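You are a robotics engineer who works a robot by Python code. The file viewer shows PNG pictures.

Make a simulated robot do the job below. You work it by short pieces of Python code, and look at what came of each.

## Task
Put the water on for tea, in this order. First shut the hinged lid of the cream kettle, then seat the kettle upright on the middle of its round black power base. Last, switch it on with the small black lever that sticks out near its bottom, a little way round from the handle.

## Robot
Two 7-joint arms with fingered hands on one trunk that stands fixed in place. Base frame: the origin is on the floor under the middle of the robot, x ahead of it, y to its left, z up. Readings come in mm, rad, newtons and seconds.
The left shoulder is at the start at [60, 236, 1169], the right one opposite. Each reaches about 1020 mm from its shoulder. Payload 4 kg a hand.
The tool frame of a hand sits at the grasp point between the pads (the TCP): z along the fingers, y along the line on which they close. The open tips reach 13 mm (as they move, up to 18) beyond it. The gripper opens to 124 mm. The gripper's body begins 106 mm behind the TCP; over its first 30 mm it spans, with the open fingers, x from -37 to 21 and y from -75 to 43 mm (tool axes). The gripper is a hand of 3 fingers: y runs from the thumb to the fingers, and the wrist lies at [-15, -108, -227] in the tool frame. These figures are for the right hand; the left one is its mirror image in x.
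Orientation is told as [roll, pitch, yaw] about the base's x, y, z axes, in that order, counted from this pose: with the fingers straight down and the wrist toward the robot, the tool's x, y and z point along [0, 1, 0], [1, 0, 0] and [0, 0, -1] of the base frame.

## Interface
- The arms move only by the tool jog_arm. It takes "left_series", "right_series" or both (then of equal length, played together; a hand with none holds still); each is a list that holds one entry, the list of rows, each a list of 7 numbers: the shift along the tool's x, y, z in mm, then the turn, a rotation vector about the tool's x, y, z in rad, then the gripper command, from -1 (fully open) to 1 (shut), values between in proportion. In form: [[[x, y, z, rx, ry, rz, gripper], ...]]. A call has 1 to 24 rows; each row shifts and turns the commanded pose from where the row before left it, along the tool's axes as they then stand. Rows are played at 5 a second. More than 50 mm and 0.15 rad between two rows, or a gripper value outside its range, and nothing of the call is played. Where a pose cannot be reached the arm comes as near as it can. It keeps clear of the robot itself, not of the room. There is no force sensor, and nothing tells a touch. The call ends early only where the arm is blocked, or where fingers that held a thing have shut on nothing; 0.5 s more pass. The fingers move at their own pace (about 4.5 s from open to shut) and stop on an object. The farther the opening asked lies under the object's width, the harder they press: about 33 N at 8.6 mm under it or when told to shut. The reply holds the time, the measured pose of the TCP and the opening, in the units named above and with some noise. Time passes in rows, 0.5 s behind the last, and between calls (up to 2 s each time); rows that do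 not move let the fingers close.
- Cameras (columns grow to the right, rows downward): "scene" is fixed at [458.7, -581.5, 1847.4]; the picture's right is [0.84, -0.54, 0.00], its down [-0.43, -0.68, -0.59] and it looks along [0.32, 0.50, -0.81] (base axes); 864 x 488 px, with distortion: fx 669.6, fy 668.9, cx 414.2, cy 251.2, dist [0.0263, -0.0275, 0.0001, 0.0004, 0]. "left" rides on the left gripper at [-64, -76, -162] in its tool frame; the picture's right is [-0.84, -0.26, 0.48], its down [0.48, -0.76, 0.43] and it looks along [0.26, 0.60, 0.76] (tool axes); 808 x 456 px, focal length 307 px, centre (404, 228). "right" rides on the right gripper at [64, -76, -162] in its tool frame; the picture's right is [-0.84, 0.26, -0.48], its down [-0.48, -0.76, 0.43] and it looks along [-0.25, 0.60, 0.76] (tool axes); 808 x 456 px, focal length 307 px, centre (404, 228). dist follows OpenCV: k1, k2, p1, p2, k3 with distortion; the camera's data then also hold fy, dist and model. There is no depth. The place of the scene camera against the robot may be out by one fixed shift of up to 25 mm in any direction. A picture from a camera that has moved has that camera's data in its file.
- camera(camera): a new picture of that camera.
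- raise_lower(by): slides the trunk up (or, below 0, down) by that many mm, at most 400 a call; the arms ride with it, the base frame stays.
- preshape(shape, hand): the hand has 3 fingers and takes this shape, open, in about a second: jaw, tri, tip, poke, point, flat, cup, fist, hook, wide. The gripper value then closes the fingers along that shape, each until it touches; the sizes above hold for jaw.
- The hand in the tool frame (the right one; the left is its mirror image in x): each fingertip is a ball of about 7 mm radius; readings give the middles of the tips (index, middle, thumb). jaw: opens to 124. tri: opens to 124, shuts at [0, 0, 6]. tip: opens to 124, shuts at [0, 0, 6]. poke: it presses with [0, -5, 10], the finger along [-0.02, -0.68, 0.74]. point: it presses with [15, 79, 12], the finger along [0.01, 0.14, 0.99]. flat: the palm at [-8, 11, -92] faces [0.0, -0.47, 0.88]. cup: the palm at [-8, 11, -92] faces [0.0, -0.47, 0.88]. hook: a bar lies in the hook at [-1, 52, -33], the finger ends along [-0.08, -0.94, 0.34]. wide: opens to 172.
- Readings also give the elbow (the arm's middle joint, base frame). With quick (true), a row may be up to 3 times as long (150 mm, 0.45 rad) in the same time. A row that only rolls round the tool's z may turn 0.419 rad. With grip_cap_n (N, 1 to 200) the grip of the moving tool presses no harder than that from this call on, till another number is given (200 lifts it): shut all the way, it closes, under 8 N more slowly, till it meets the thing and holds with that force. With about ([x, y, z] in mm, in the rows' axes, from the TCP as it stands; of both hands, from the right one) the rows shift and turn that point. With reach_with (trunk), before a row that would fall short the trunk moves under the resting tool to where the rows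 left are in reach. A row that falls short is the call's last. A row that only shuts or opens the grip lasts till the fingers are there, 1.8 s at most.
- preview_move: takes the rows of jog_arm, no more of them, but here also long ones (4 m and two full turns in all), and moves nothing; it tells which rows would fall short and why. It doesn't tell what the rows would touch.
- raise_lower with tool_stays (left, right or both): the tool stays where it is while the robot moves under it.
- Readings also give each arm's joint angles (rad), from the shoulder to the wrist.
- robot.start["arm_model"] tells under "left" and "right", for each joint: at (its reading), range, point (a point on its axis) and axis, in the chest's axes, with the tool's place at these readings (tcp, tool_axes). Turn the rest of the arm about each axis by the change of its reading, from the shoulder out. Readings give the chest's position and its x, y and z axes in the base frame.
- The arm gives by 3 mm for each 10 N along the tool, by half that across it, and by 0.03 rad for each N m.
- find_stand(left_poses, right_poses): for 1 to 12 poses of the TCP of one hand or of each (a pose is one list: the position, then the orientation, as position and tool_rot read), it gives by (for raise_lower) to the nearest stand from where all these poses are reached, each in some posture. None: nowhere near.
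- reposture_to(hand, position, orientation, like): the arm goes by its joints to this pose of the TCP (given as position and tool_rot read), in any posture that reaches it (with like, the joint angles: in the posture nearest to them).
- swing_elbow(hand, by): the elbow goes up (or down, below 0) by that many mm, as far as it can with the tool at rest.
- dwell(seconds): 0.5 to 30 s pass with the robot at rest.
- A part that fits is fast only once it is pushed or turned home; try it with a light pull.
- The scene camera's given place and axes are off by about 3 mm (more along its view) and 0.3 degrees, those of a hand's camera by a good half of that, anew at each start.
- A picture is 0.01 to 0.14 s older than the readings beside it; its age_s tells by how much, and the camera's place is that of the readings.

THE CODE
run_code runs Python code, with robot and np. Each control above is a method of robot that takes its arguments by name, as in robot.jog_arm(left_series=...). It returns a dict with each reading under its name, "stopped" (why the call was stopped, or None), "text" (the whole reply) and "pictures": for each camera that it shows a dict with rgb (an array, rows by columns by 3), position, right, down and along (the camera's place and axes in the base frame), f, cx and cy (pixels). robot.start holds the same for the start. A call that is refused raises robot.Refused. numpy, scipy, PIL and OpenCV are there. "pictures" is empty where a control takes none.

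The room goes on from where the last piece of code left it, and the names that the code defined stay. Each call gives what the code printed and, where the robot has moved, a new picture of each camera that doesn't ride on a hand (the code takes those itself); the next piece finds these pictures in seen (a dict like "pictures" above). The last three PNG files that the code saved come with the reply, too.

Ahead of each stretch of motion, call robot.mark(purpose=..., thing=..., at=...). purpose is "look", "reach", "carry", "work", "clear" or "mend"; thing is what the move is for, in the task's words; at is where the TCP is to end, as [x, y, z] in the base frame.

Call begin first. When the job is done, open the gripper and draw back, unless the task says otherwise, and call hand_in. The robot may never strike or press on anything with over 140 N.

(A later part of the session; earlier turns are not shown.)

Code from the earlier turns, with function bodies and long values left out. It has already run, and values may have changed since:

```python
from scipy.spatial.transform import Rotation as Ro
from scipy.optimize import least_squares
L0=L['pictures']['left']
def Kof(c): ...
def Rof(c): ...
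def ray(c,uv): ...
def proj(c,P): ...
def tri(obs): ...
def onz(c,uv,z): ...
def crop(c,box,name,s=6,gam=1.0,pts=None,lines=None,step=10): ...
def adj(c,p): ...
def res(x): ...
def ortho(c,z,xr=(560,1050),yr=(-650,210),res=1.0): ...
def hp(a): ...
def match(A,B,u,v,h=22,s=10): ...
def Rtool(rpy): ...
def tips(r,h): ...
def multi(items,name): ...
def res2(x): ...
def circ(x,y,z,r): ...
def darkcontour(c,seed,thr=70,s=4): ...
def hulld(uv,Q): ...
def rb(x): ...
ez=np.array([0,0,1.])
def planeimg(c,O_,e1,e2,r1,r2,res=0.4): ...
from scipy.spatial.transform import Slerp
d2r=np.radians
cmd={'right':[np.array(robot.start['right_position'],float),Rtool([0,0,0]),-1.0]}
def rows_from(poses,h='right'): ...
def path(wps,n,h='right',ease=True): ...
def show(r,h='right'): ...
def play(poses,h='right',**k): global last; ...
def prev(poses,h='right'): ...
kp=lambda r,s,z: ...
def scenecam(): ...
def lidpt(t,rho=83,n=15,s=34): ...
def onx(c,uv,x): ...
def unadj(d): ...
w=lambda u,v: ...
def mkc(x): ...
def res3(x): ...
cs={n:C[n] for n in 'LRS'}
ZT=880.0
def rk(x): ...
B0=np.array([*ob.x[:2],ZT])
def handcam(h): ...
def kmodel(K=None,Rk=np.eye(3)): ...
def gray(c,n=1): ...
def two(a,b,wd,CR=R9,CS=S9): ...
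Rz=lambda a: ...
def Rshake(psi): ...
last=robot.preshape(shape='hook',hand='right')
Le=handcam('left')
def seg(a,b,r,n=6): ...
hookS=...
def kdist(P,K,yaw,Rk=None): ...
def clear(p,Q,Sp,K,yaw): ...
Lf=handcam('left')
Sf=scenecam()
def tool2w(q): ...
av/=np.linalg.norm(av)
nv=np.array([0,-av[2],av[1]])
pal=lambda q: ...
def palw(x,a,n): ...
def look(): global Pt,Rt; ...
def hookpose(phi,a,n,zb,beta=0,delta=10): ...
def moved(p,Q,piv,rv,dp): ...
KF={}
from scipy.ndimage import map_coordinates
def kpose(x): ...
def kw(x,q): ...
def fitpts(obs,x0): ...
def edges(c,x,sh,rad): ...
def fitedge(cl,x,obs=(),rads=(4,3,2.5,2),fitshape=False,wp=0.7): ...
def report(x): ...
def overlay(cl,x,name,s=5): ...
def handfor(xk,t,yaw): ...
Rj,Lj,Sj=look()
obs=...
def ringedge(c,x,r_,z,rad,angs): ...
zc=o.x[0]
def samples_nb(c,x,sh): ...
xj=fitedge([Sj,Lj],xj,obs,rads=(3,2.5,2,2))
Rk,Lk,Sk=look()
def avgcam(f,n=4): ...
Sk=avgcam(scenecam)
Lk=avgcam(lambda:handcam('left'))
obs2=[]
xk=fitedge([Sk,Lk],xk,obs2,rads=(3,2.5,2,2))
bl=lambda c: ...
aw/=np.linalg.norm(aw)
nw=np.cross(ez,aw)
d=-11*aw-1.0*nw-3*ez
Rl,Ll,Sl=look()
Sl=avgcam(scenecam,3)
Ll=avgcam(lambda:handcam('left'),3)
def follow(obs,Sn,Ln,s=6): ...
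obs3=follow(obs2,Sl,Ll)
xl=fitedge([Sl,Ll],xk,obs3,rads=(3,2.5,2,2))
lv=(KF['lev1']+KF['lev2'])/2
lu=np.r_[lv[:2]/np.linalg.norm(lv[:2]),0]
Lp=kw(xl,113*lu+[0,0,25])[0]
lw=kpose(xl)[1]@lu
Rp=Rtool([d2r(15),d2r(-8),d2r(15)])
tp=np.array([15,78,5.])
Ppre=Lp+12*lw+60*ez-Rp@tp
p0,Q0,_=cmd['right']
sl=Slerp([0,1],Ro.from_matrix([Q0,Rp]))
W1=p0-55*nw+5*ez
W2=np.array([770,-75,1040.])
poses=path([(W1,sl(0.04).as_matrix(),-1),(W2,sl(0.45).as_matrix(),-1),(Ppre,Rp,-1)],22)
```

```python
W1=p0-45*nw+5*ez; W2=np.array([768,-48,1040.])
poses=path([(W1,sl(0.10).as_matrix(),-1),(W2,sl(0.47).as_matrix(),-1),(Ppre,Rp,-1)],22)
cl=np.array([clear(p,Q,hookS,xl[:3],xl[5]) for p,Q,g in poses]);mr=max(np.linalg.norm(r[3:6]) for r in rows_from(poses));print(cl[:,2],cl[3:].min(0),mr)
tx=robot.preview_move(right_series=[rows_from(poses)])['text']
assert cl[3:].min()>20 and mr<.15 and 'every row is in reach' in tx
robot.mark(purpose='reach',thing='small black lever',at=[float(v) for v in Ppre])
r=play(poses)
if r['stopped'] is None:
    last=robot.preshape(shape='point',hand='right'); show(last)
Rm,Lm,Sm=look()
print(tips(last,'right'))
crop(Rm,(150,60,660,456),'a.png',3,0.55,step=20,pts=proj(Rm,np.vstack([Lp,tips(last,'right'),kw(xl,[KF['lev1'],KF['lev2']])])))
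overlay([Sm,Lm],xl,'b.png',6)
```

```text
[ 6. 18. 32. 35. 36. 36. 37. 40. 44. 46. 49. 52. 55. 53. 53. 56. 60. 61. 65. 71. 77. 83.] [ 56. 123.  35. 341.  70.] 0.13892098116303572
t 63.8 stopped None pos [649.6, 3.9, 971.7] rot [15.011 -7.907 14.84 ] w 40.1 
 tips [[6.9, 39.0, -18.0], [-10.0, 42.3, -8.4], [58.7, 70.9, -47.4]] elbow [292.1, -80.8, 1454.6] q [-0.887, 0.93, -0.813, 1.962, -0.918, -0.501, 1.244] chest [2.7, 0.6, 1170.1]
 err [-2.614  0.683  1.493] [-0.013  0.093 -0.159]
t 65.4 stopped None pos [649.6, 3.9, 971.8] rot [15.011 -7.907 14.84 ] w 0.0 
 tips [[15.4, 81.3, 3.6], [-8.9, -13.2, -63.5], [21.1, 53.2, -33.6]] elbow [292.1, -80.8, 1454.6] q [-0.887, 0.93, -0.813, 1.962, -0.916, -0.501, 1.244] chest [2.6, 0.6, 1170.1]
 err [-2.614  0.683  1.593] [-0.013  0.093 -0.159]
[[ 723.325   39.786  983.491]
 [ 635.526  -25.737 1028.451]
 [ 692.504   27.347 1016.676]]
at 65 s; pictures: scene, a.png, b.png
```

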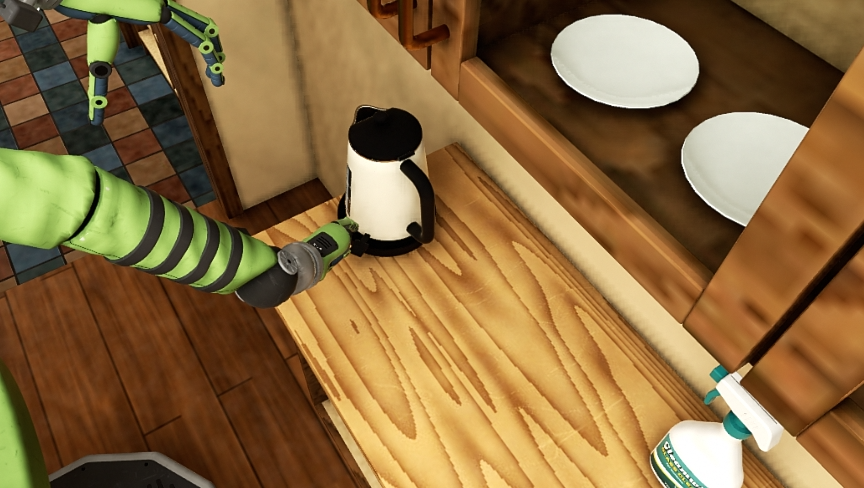

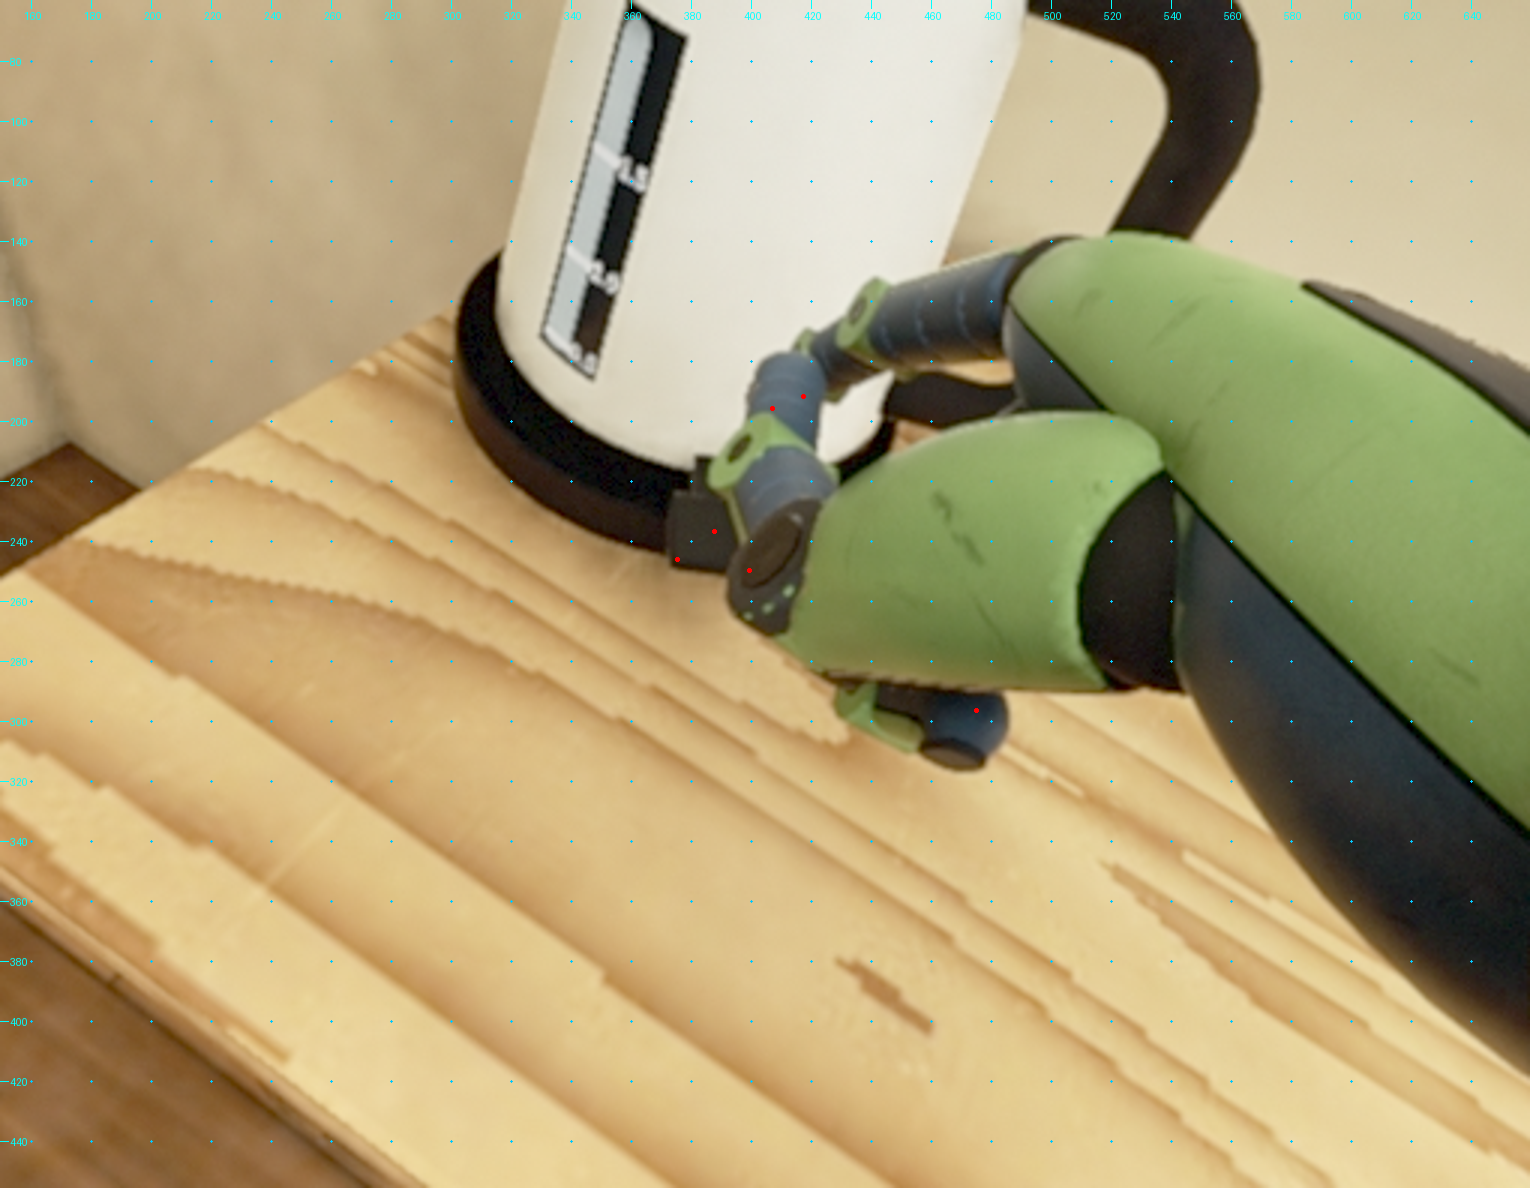

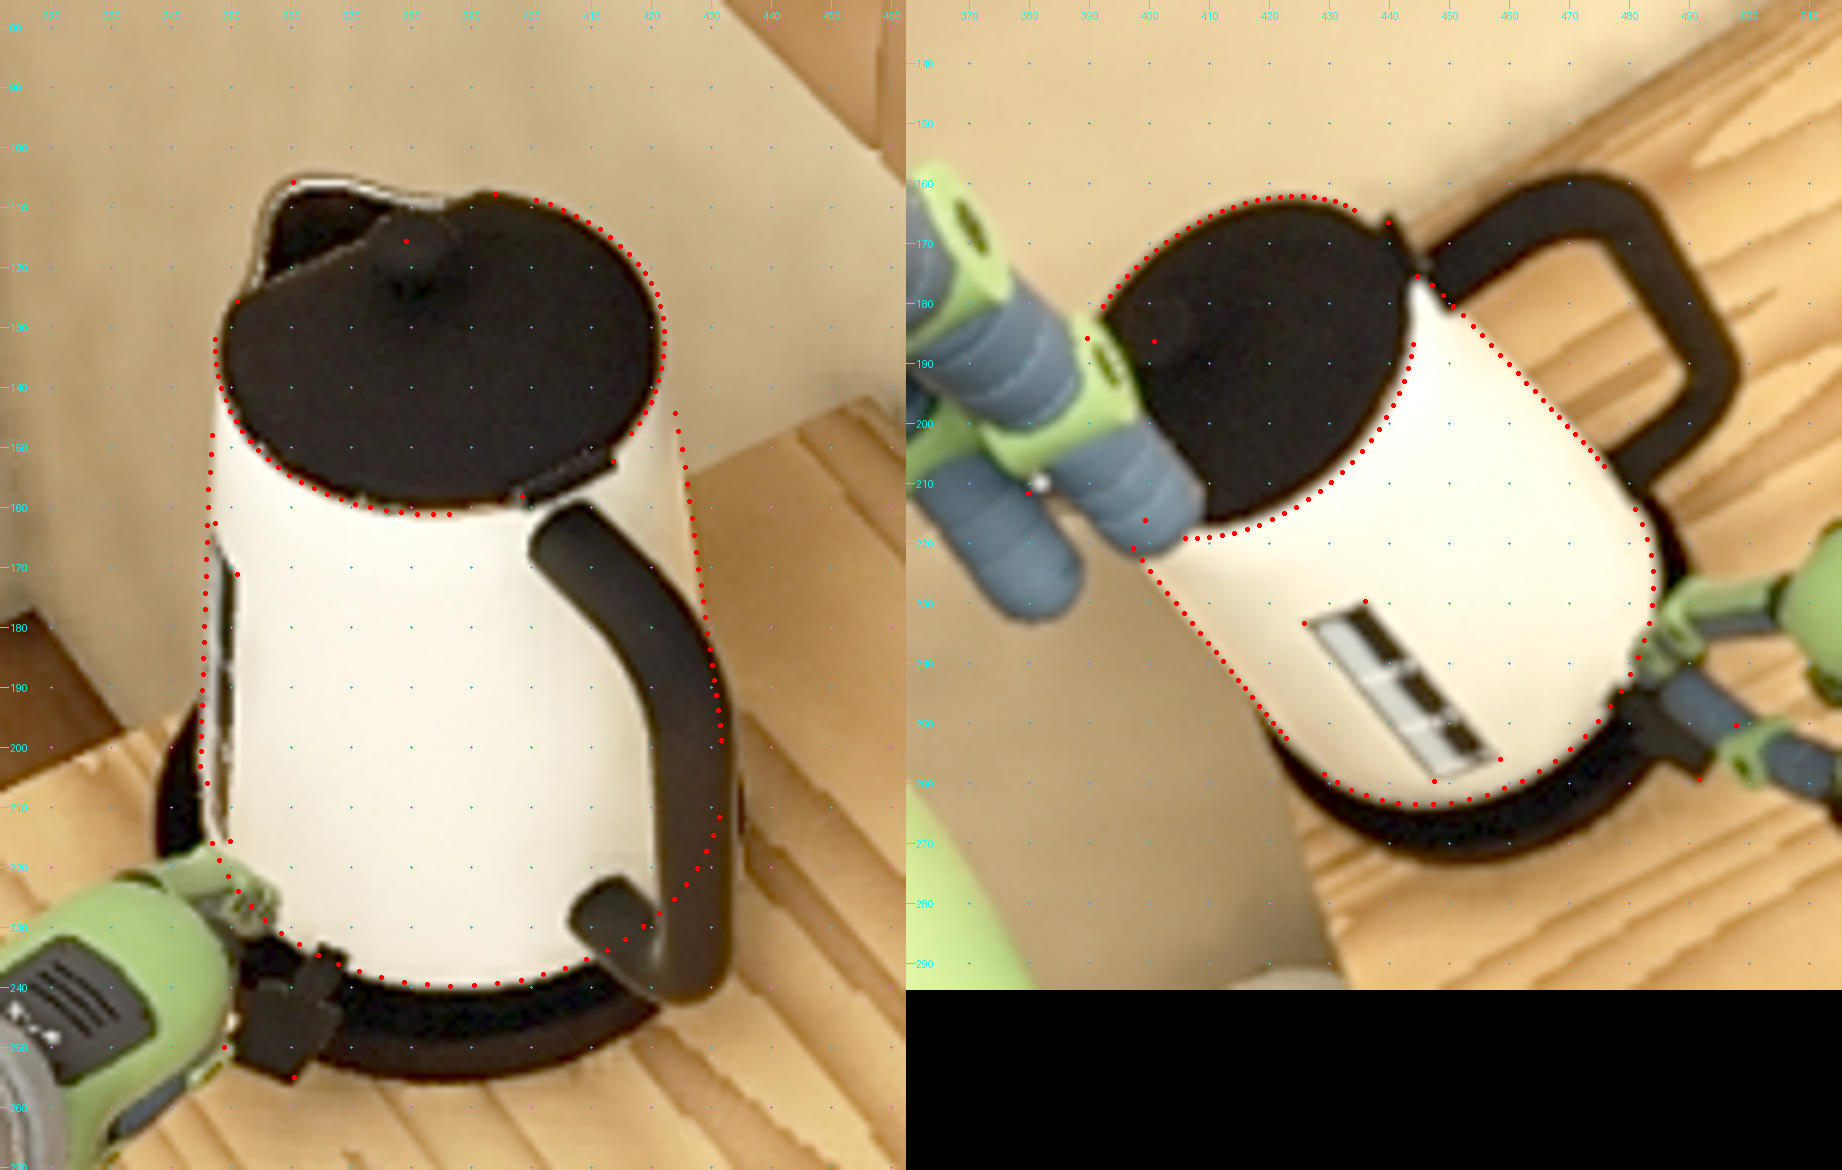

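```python
Rm=avgcam(lambda:handcam('right'),3);Sm=avgcam(scenecam,3);Lm=avgcam(lambda:handcam('left'),3)
def ringE(c,cen,r_,rad,angs,sgn):
    e=c['position']-cen; a=np.arctan2(e[1],e[0])+d2r(angs); q=cen+np.c_[r_*np.cos(a),r_*np.sin(a),0*a]
    uv=proj(c,q); d=proj(c,q+np.c_[-np.sin(a),np.cos(a),0*a])-uv
    n=np.c_[d[:,1],-d[:,0]]; n/=np.linalg.norm(n,axis=1)[:,None]; n*=np.sign(((uv-proj(c,cen))*n).sum(1))[:,None]
    ts=np.arange(-rad-.75,rad+.76,.25); G=uv[:,None]+ts[None,:,None]*n[:,None]
    V=map_coordinates(gray(c),[G[...,1],G[...,0]],order=1); g=sgn*(V[:,:-6]-V[:,6:]); w_=np.clip(g-.6*g.max(1)[:,None],0,None)
    ok=(g.max(1)>35)&(V.min(1)<25)
    return (uv+((w_*ts[3:-3]).sum(1)/(w_.sum(1)+1e-9))[:,None]*n)[ok]
KE=[(c,ringE(c,xl[:3]+[0,0,zc],79,rad,np.arange(-55,56,4),1)) for c,rad in ((Rm,6),(Sm,2.5),(Lm,2.5))]
BE=[(c,ringE(c,B0,91,rad,np.arange(-60,61,4),-1)) for c,rad in ((Rm,6),(Sm,2.5),(Lm,2.5))]
def f(v):
    r=[]
    for i,((c,m),(_,b)) in enumerate(zip(KE,BE)):
        o_=v[5+2*i:7+2*i]
        r+=list(hulld(proj(c,circ(B0[0]+v[0],B0[1]+v[1],ZT+v[2],v[3]))+o_,m)); r+=list(hulld(proj(c,circ(B0[0],B0[1],ZT,v[4]))+o_,b))
    return np.r_[r,(v[3]-79)*2,(v[4]-90.5)*1,v[5:]*.2]
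o=least_squares(f,[3,-1,31,79,91,0,0,0,0,0,0.],loss='cauchy',f_scale=.5);print(o.x,np.median(np.abs(o.fun)))
print('lev1',tri([(Rm,(372.5,248.5)),(Lm,(491.3,259.3)),(Sm,(348.5,250.5))]),kw(xl,KF['lev1']))
crop(Rm,(290,130,470,270),'a.png',7,0.4,pts=np.vstack([KE[0][1],BE[0][1]]))
crop(Rm,(300,0,600,150),'b.png',4,0.5)
```

```text
[ 1.928 -1.482 32.677 79.075 90.583 -0.221  0.53  -0.253  0.46   0.409 -0.402] 0.11011875916716463
lev1 (array([717.215,  49.418, 915.884]), [array([ 1. , -1.3]), array([0.2, 0.9]), array([0.3, 0.1])]) [[716.781  48.062 919.374]]
at 65 s; pictures: a.png, b.png
```

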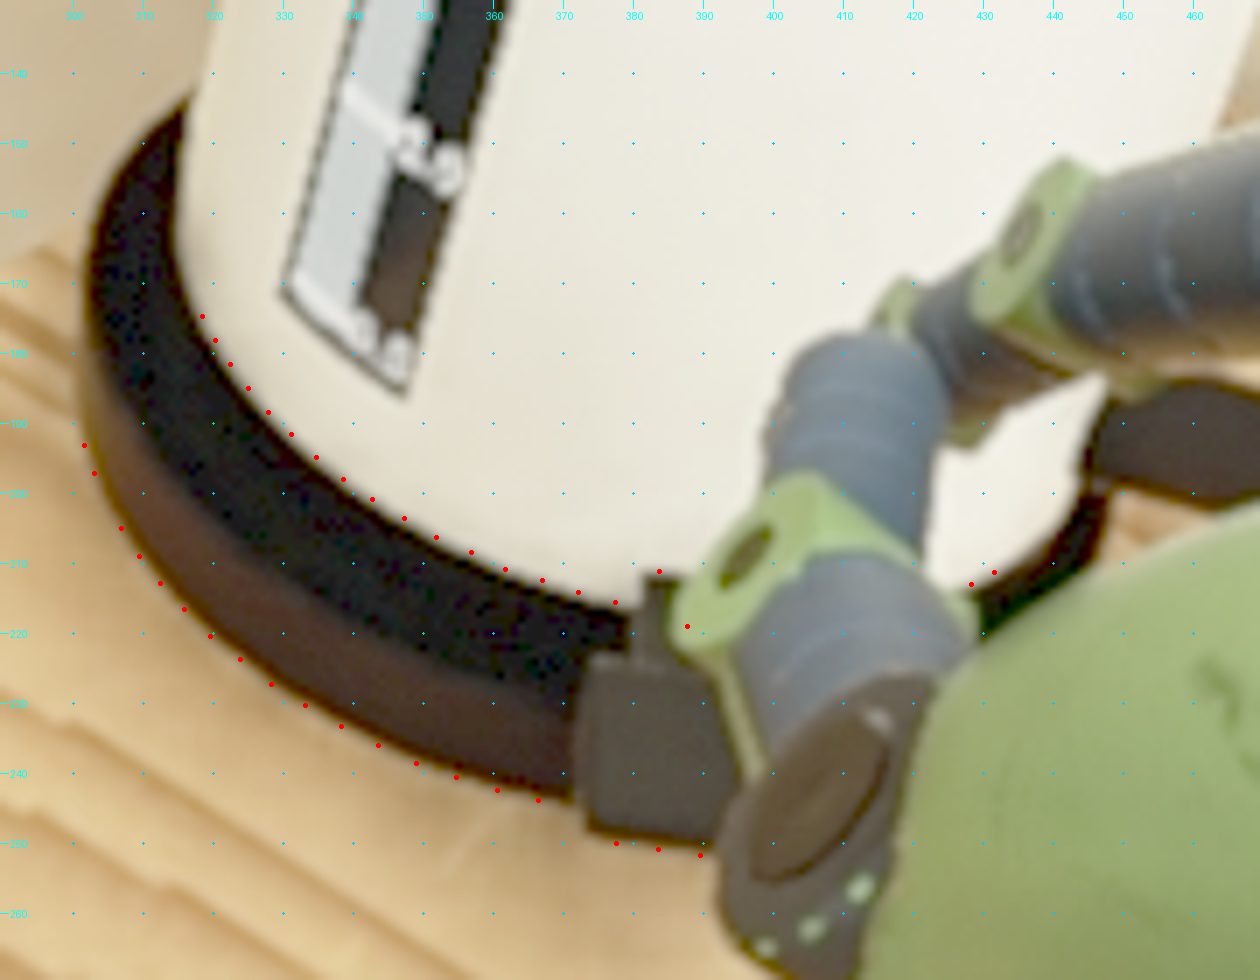

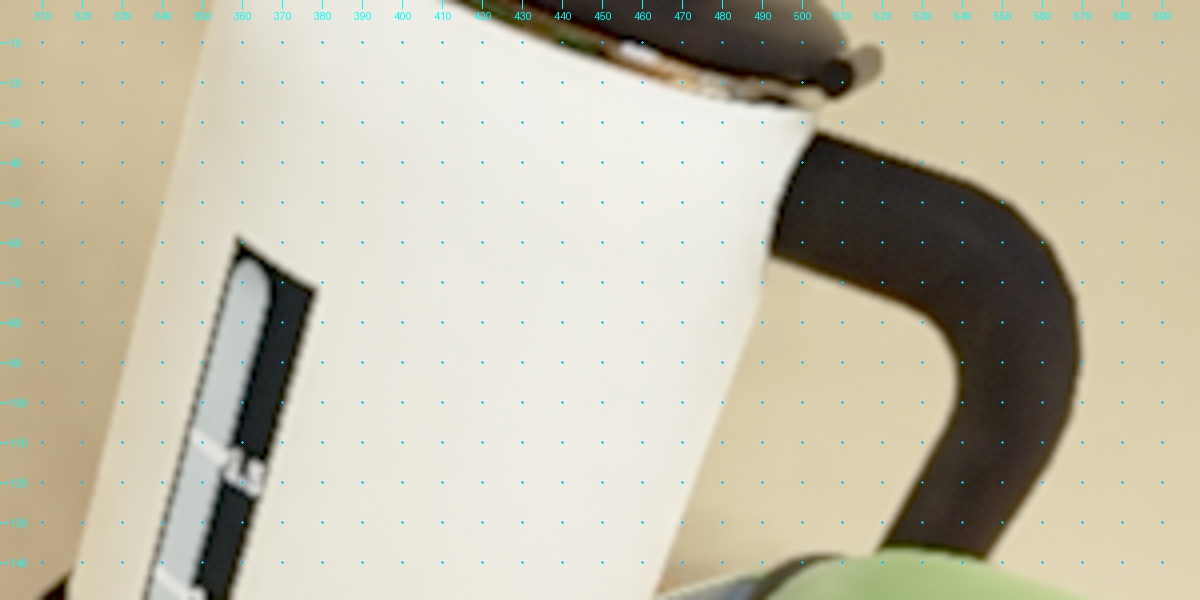

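```python
p0,Q0,g0=cmd['right']; tip0=tips(last,'right')[0]
Lp=Lp+[0.3,1.0,0]
tgt=lambda dz,dr=0:p0+(Lp+dr*lw+(7+dz)*ez-tip0)
robot.mark(purpose='work',thing='small black lever',at=[float(v) for v in tgt(-10,-1)])
r=play([(tgt(dz,dr),Q0,g0) for dz,dr in ((48,9),(35,5),(21,2),(10,0.5),(3,0),(-1.5,0),(-5,-.3),(-8,-.7),(-10,-1))])
Rn,Ln,Sn=look()
print(tips(last,'right')[0]-Lp)
def levview(A,B):
    multi([((c,(340,130,480,270),6,0.4),dict(step=20,pts=proj(c,kw(xl,[KF['lev1']-[0,0,3],KF['lev2']-[0,0,2]])))) for c in (A[0],B[0])],'a.png')
    multi([((c,(325,195,415,285),9,0.45),dict(step=10)) for c in (A[2],B[2])],'b.png')
    multi([((c,(440,215,520,285),10,0.45),dict(step=10)) for c in (A[1],B[1])],'c.png')
    for u,v in ((361,106),(413,153),(408,163)): print(np.round(np.array(match(gray(A[2]),gray(B[2]),u,v,h=6,s=8) or (0,0,0))-[u,v,0],2))
levview((Rm,Lm,Sm),(Rn,Ln,Sn))
```

```text
t 67.5 stopped None pos [663.2, 9.0, 907.3] rot [15.069 -8.537 14.782] w 118.0 
 tips [[14.0, 76.8, 5.2], [-10.0, -12.3, -71.2], [20.0, 50.1, -30.6]] elbow [324.7, -47.2, 1402.3] q [-0.845, 1.105, -0.81, 1.908, -0.757, -0.609, 1.169] chest [1.3, -0.1, 1169.1]
 err [ 0.013 -0.632  3.395] [ 0.204 -0.502 -0.208]
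[-0.402 -2.876 -2.849]
[0.11 0.03 1.  ]
[ 0.02 -0.03  1.  ]
[0.04 0.01 1.  ]
at 68 s; pictures: scene, a.png, b.png, c.png
```

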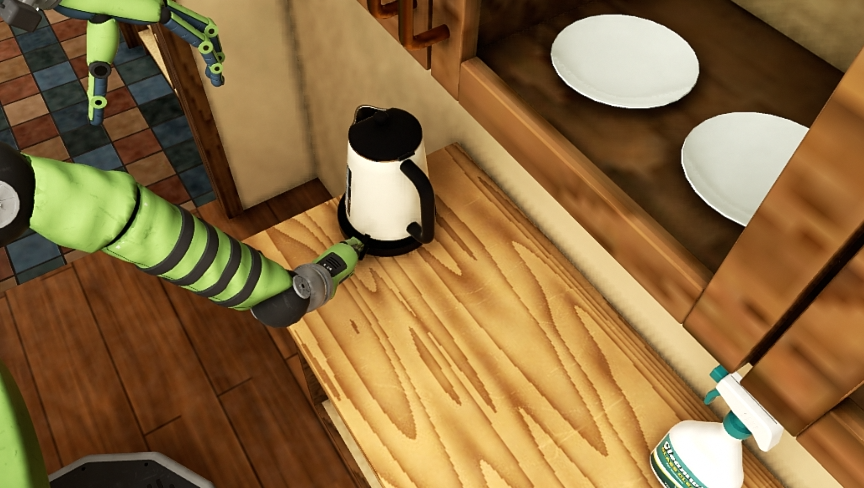

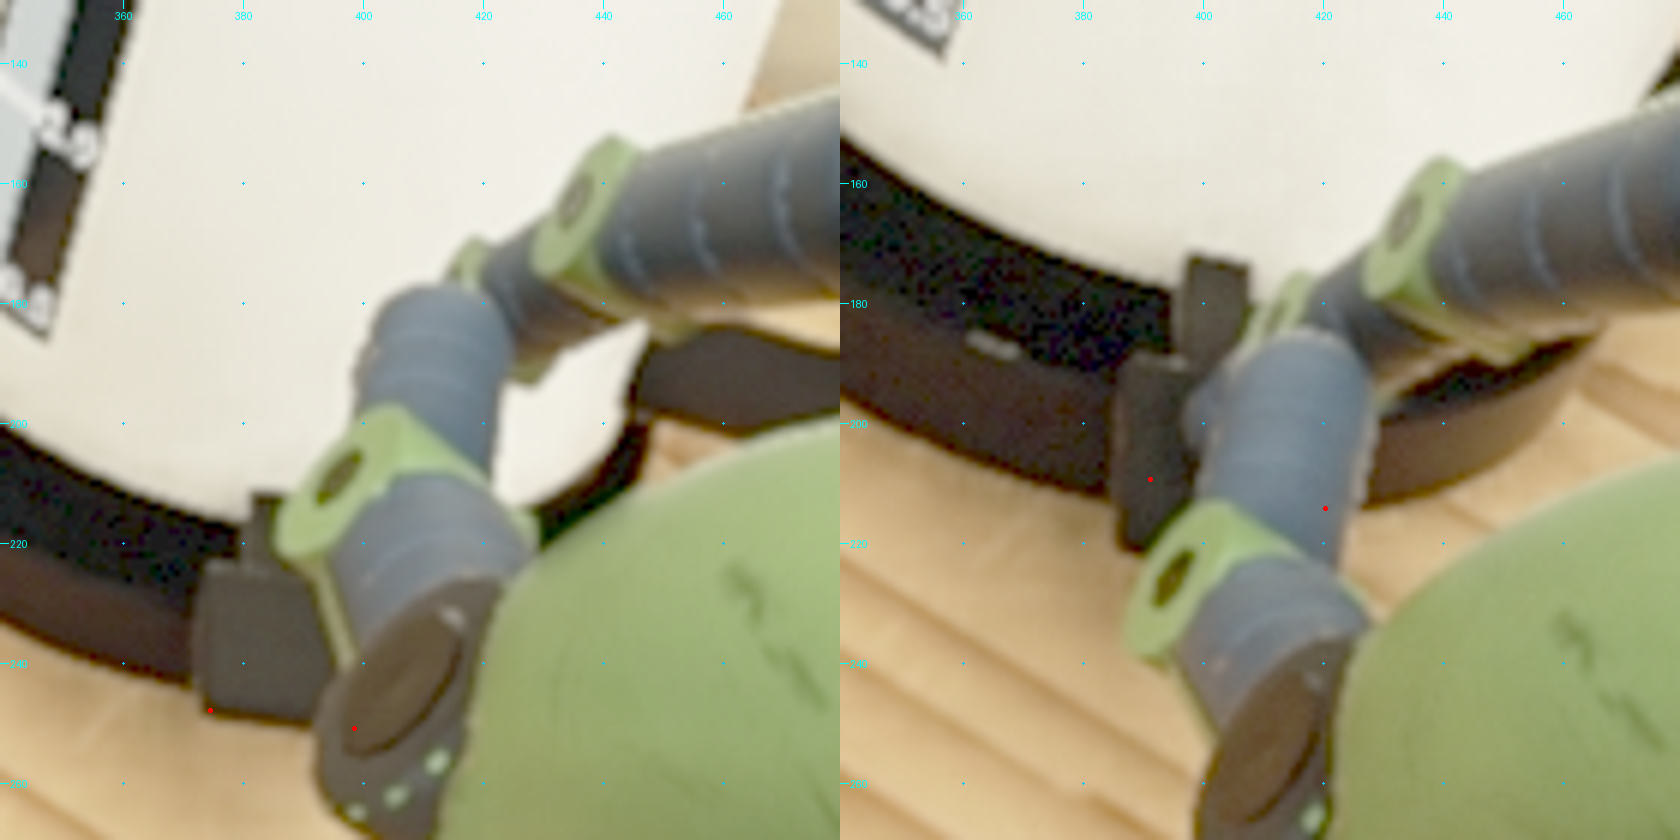

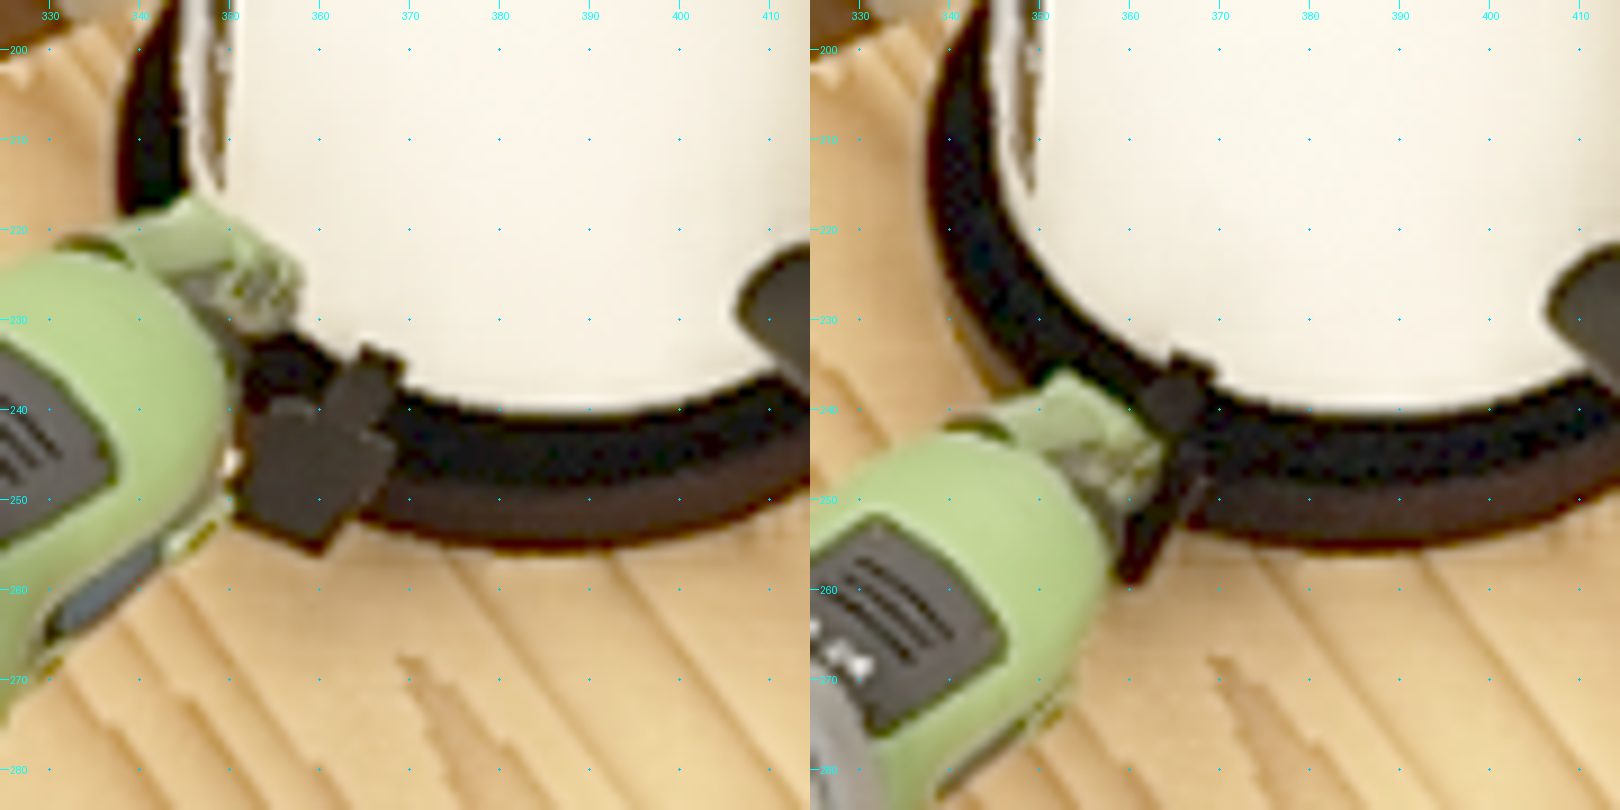

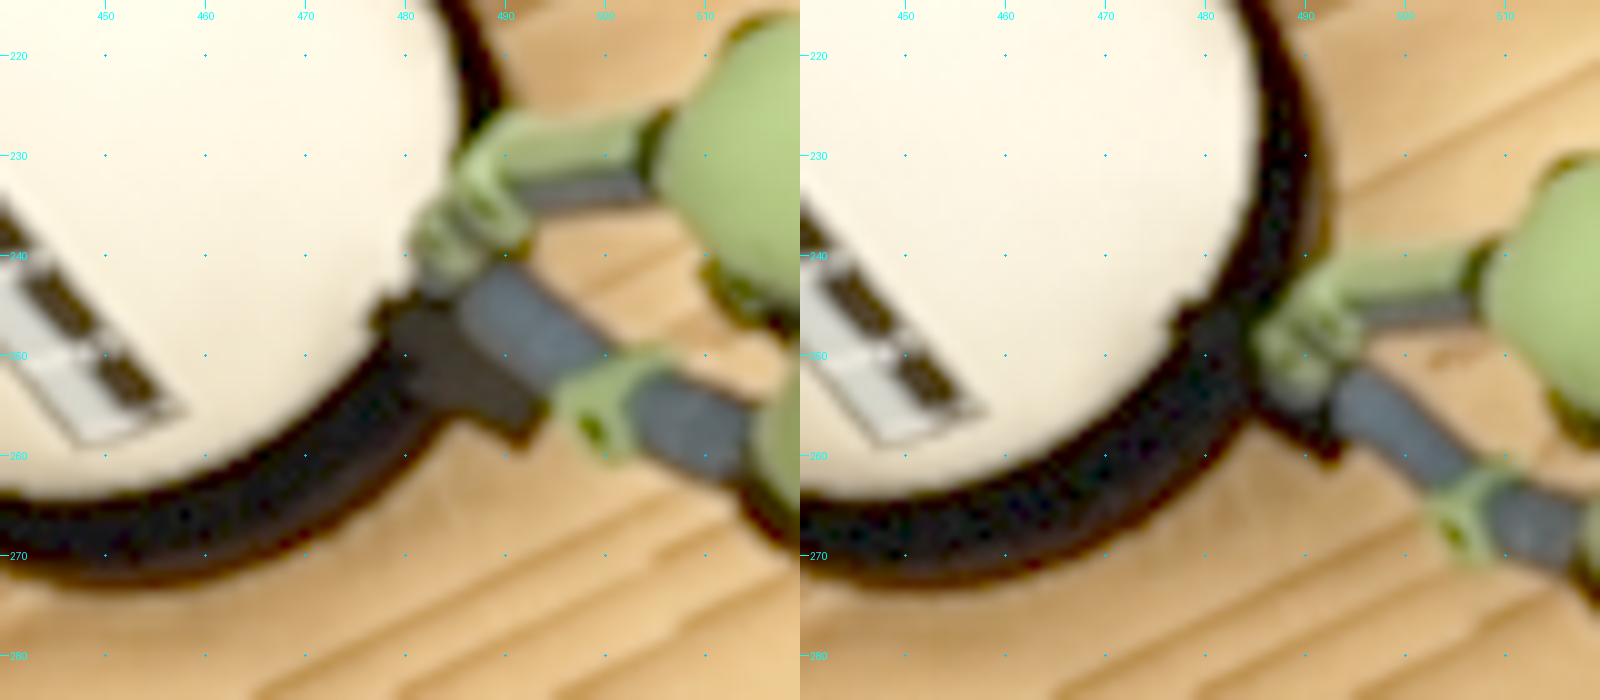

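```python
print(tri([(Rn,(386,221)),(Ln,(492.5,261))]))
robot.mark(purpose='work',thing='small black lever',at=[float(v) for v in tgt(-12.5,-1.5)])
r=play([(tgt(dz,dr),Q0,g0) for dz,dr in ((-11.3,-1.2),(-12.5,-1.5))])
Ro_,Lo,So=look()
print(tips(last,'right')[0]-Lp)
levview((Rn,Ln,Sn),(Ro_,Lo,So))
```

```text
(array([722.58 ,  49.061, 897.824]), [array([1.7, 0.3]), array([-0.4,  0.5])])
t 68.4 stopped None pos [663.8, 9.4, 906.6] rot [15.183 -9.11  14.725] w 0.2 
 tips [[15.3, 77.4, 5.5], [-10.0, -12.3, -71.2], [20.0, 50.1, -30.6]] elbow [327.0, -45.7, 1396.0] q [-0.846, 1.114, -0.813, 1.909, -0.737, -0.625, 1.154] chest [1.0, -0.2, 1169.0]
 err [ 0.185 -0.491  5.193] [ 0.46  -1.026 -0.248]
[ 0.352 -1.133 -2.613]
[0.03 0.01 1.  ]
[ 0.01 -0.04  1.  ]
[ 0.08 -0.02  1.  ]
at 68 s; pictures: scene, a.png, b.png, c.png
```

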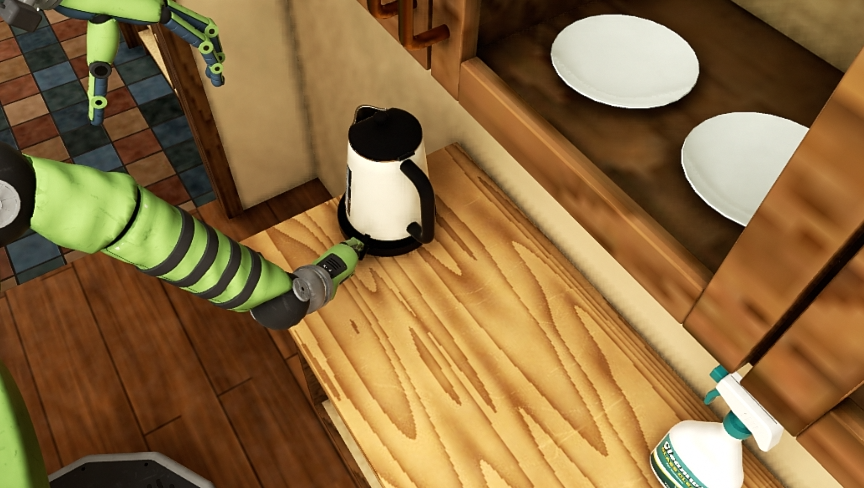

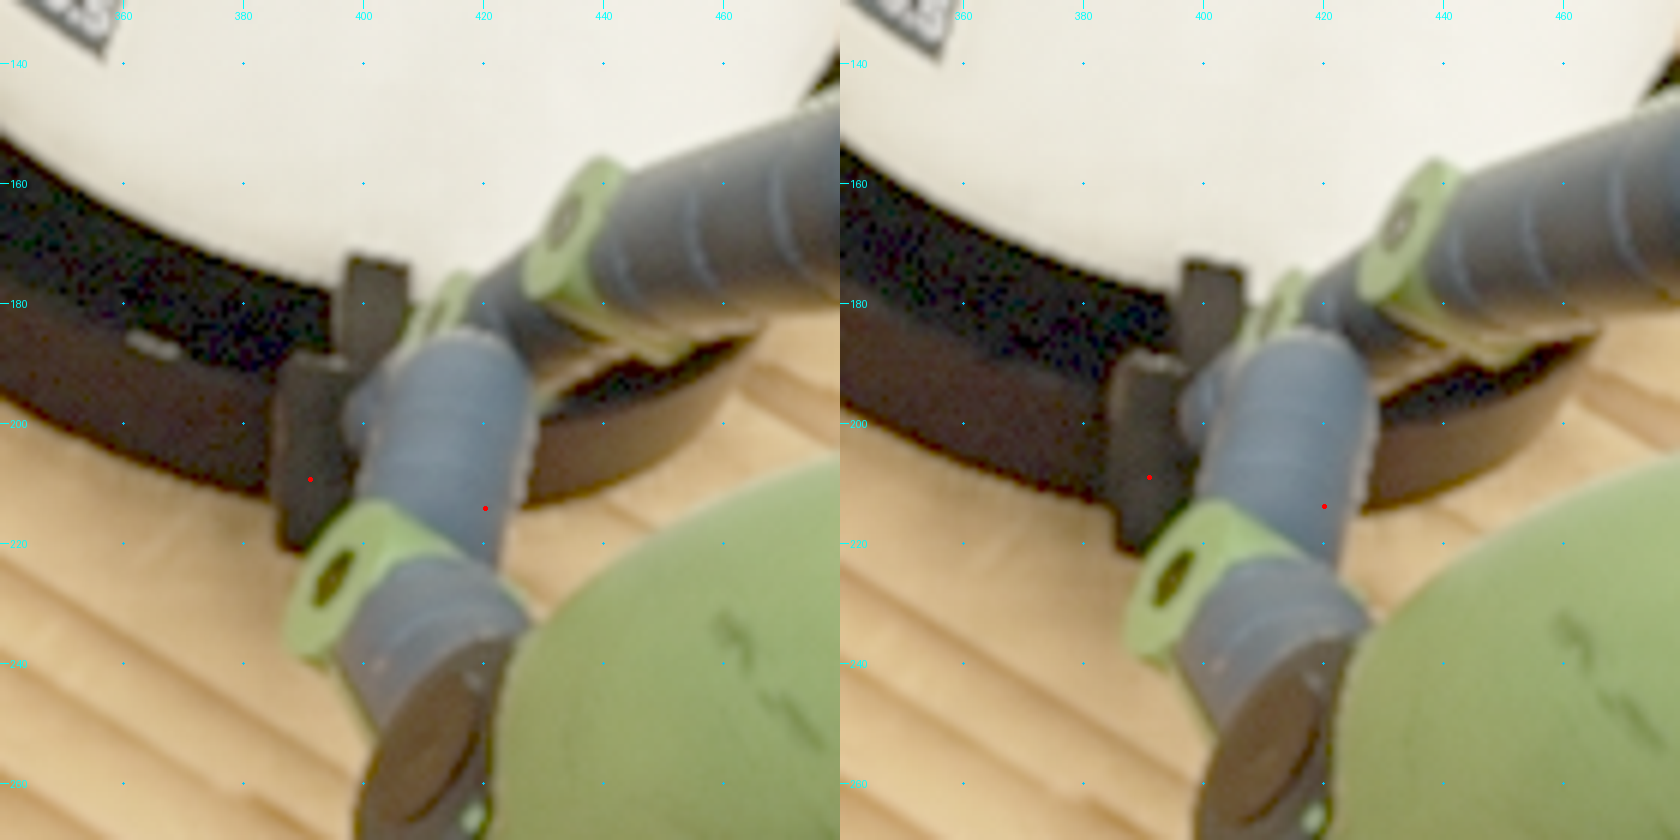

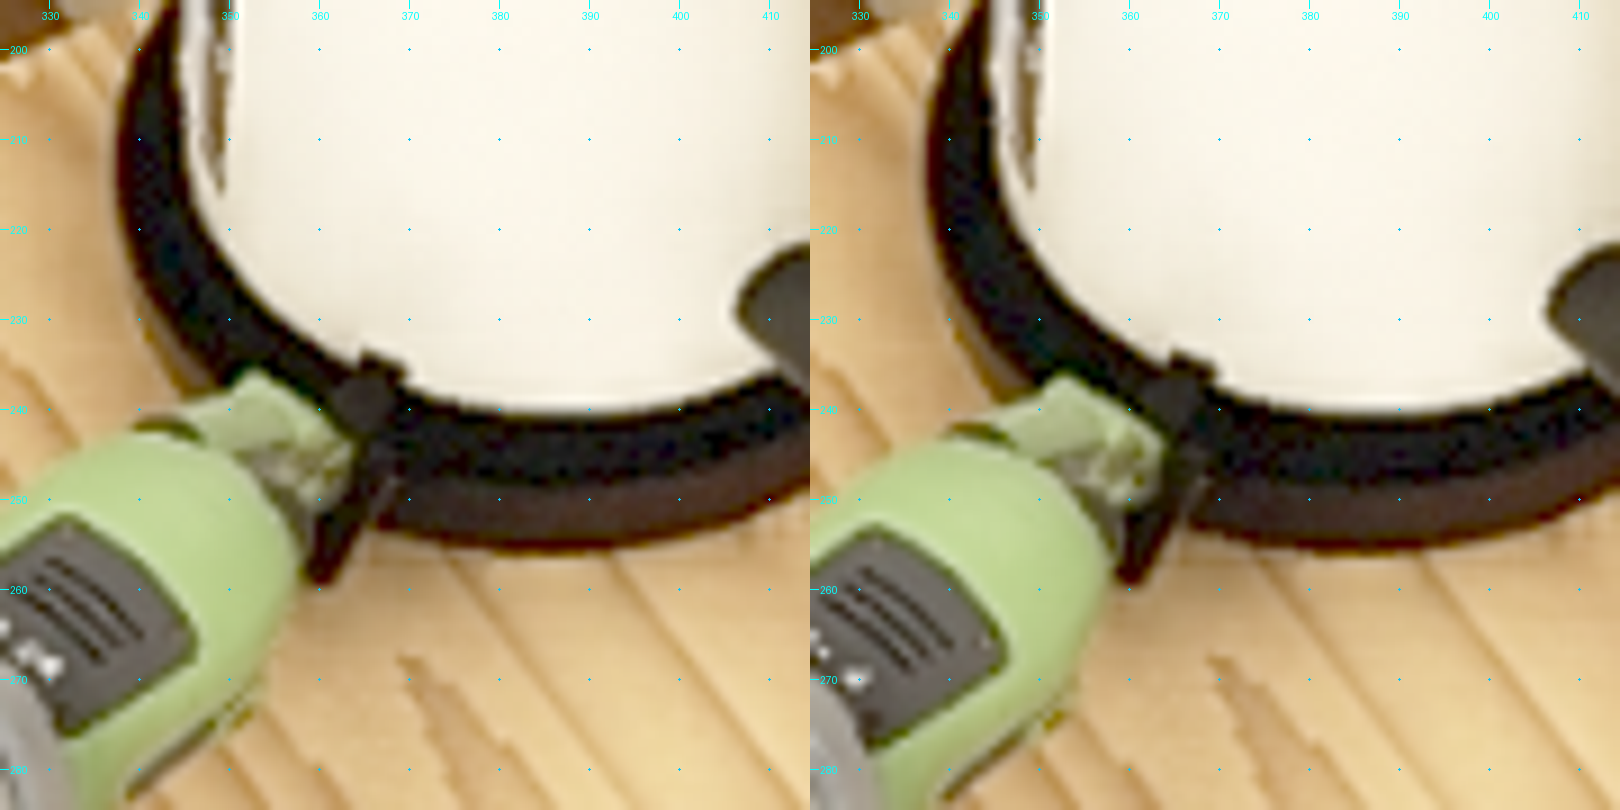

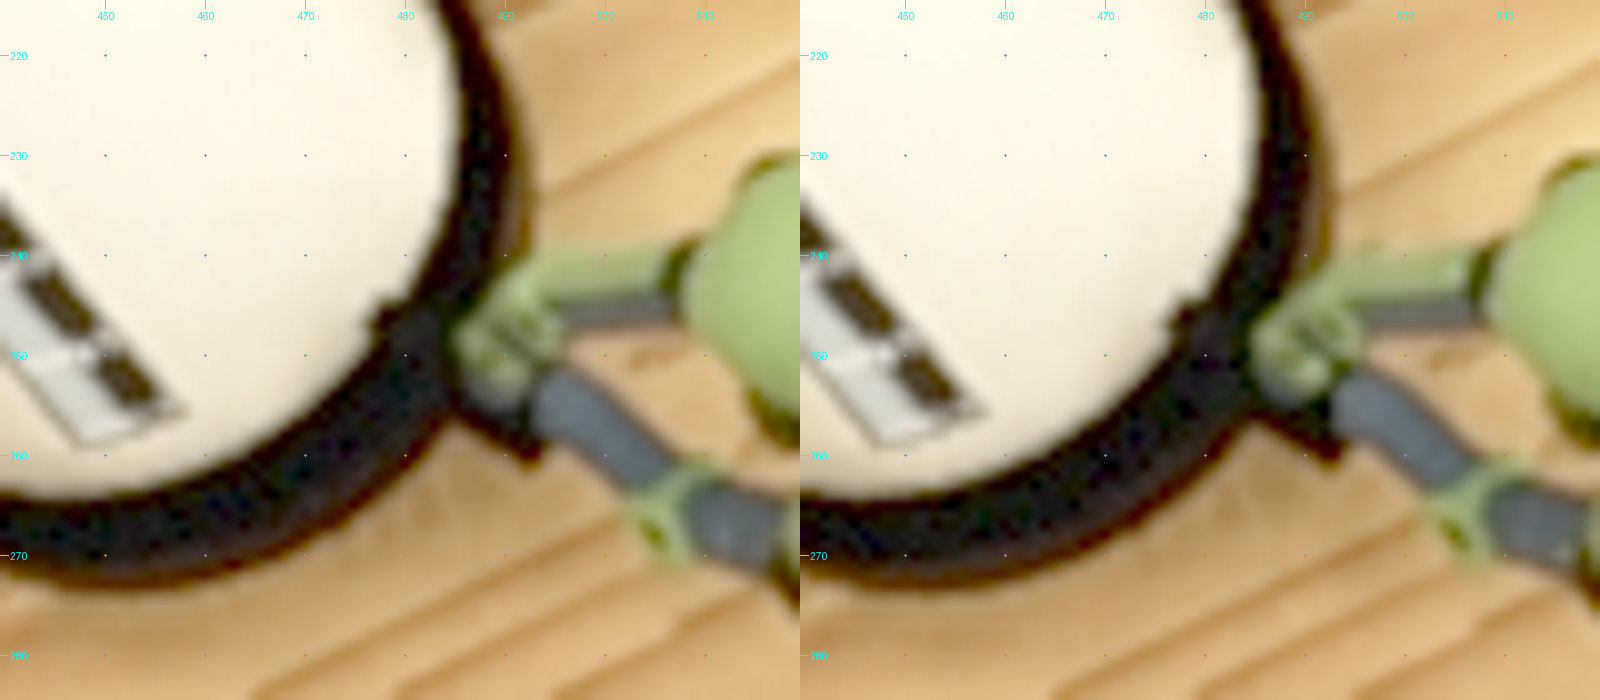

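```python
pc=cmd['right'][0].copy(); pe=pc+75*lw+125*ez
robot.mark(purpose='clear',thing='small black lever',at=[float(v) for v in pe])
r=play(path([(pc+3*lw+28*ez,Q0,g0),(pe,Q0,g0)],8))
Rq_,Lq,Sq=look()
levview((Rm,Lm,Sm),(Rq_,Lq,Sq))
crop(Rq_,(250,60,560,340),'a.png',4,0.5,step=20,pts=proj(Rq_,kw(xl,[KF['lev1']-[0,0,3],KF['lev2']-[0,0,2]])))
```

```text
t 70.6 stopped None pos [598.2, -30.3, 1025.5] rot [14.954 -8.021 14.84 ] w 0.2 
 tips [[15.3, 77.4, 5.5], [-10.0, -12.3, -71.2], [20.0, 50.1, -30.6]] elbow [243.5, -130.9, 1508.0] q [-0.984, 0.723, -0.89, 2.138, -0.995, -0.459, 1.218] chest [1.7, -0.2, 1168.8]
 err [-1.192 -1.458 -0.536] [-0.038 -0.032 -0.167]
[0.08 0.02 0.99]
[ 0.03 -0.09  1.  ]
[ 0.07 -0.07  1.  ]
at 71 s; pictures: scene, b.png, c.png, a.png
```

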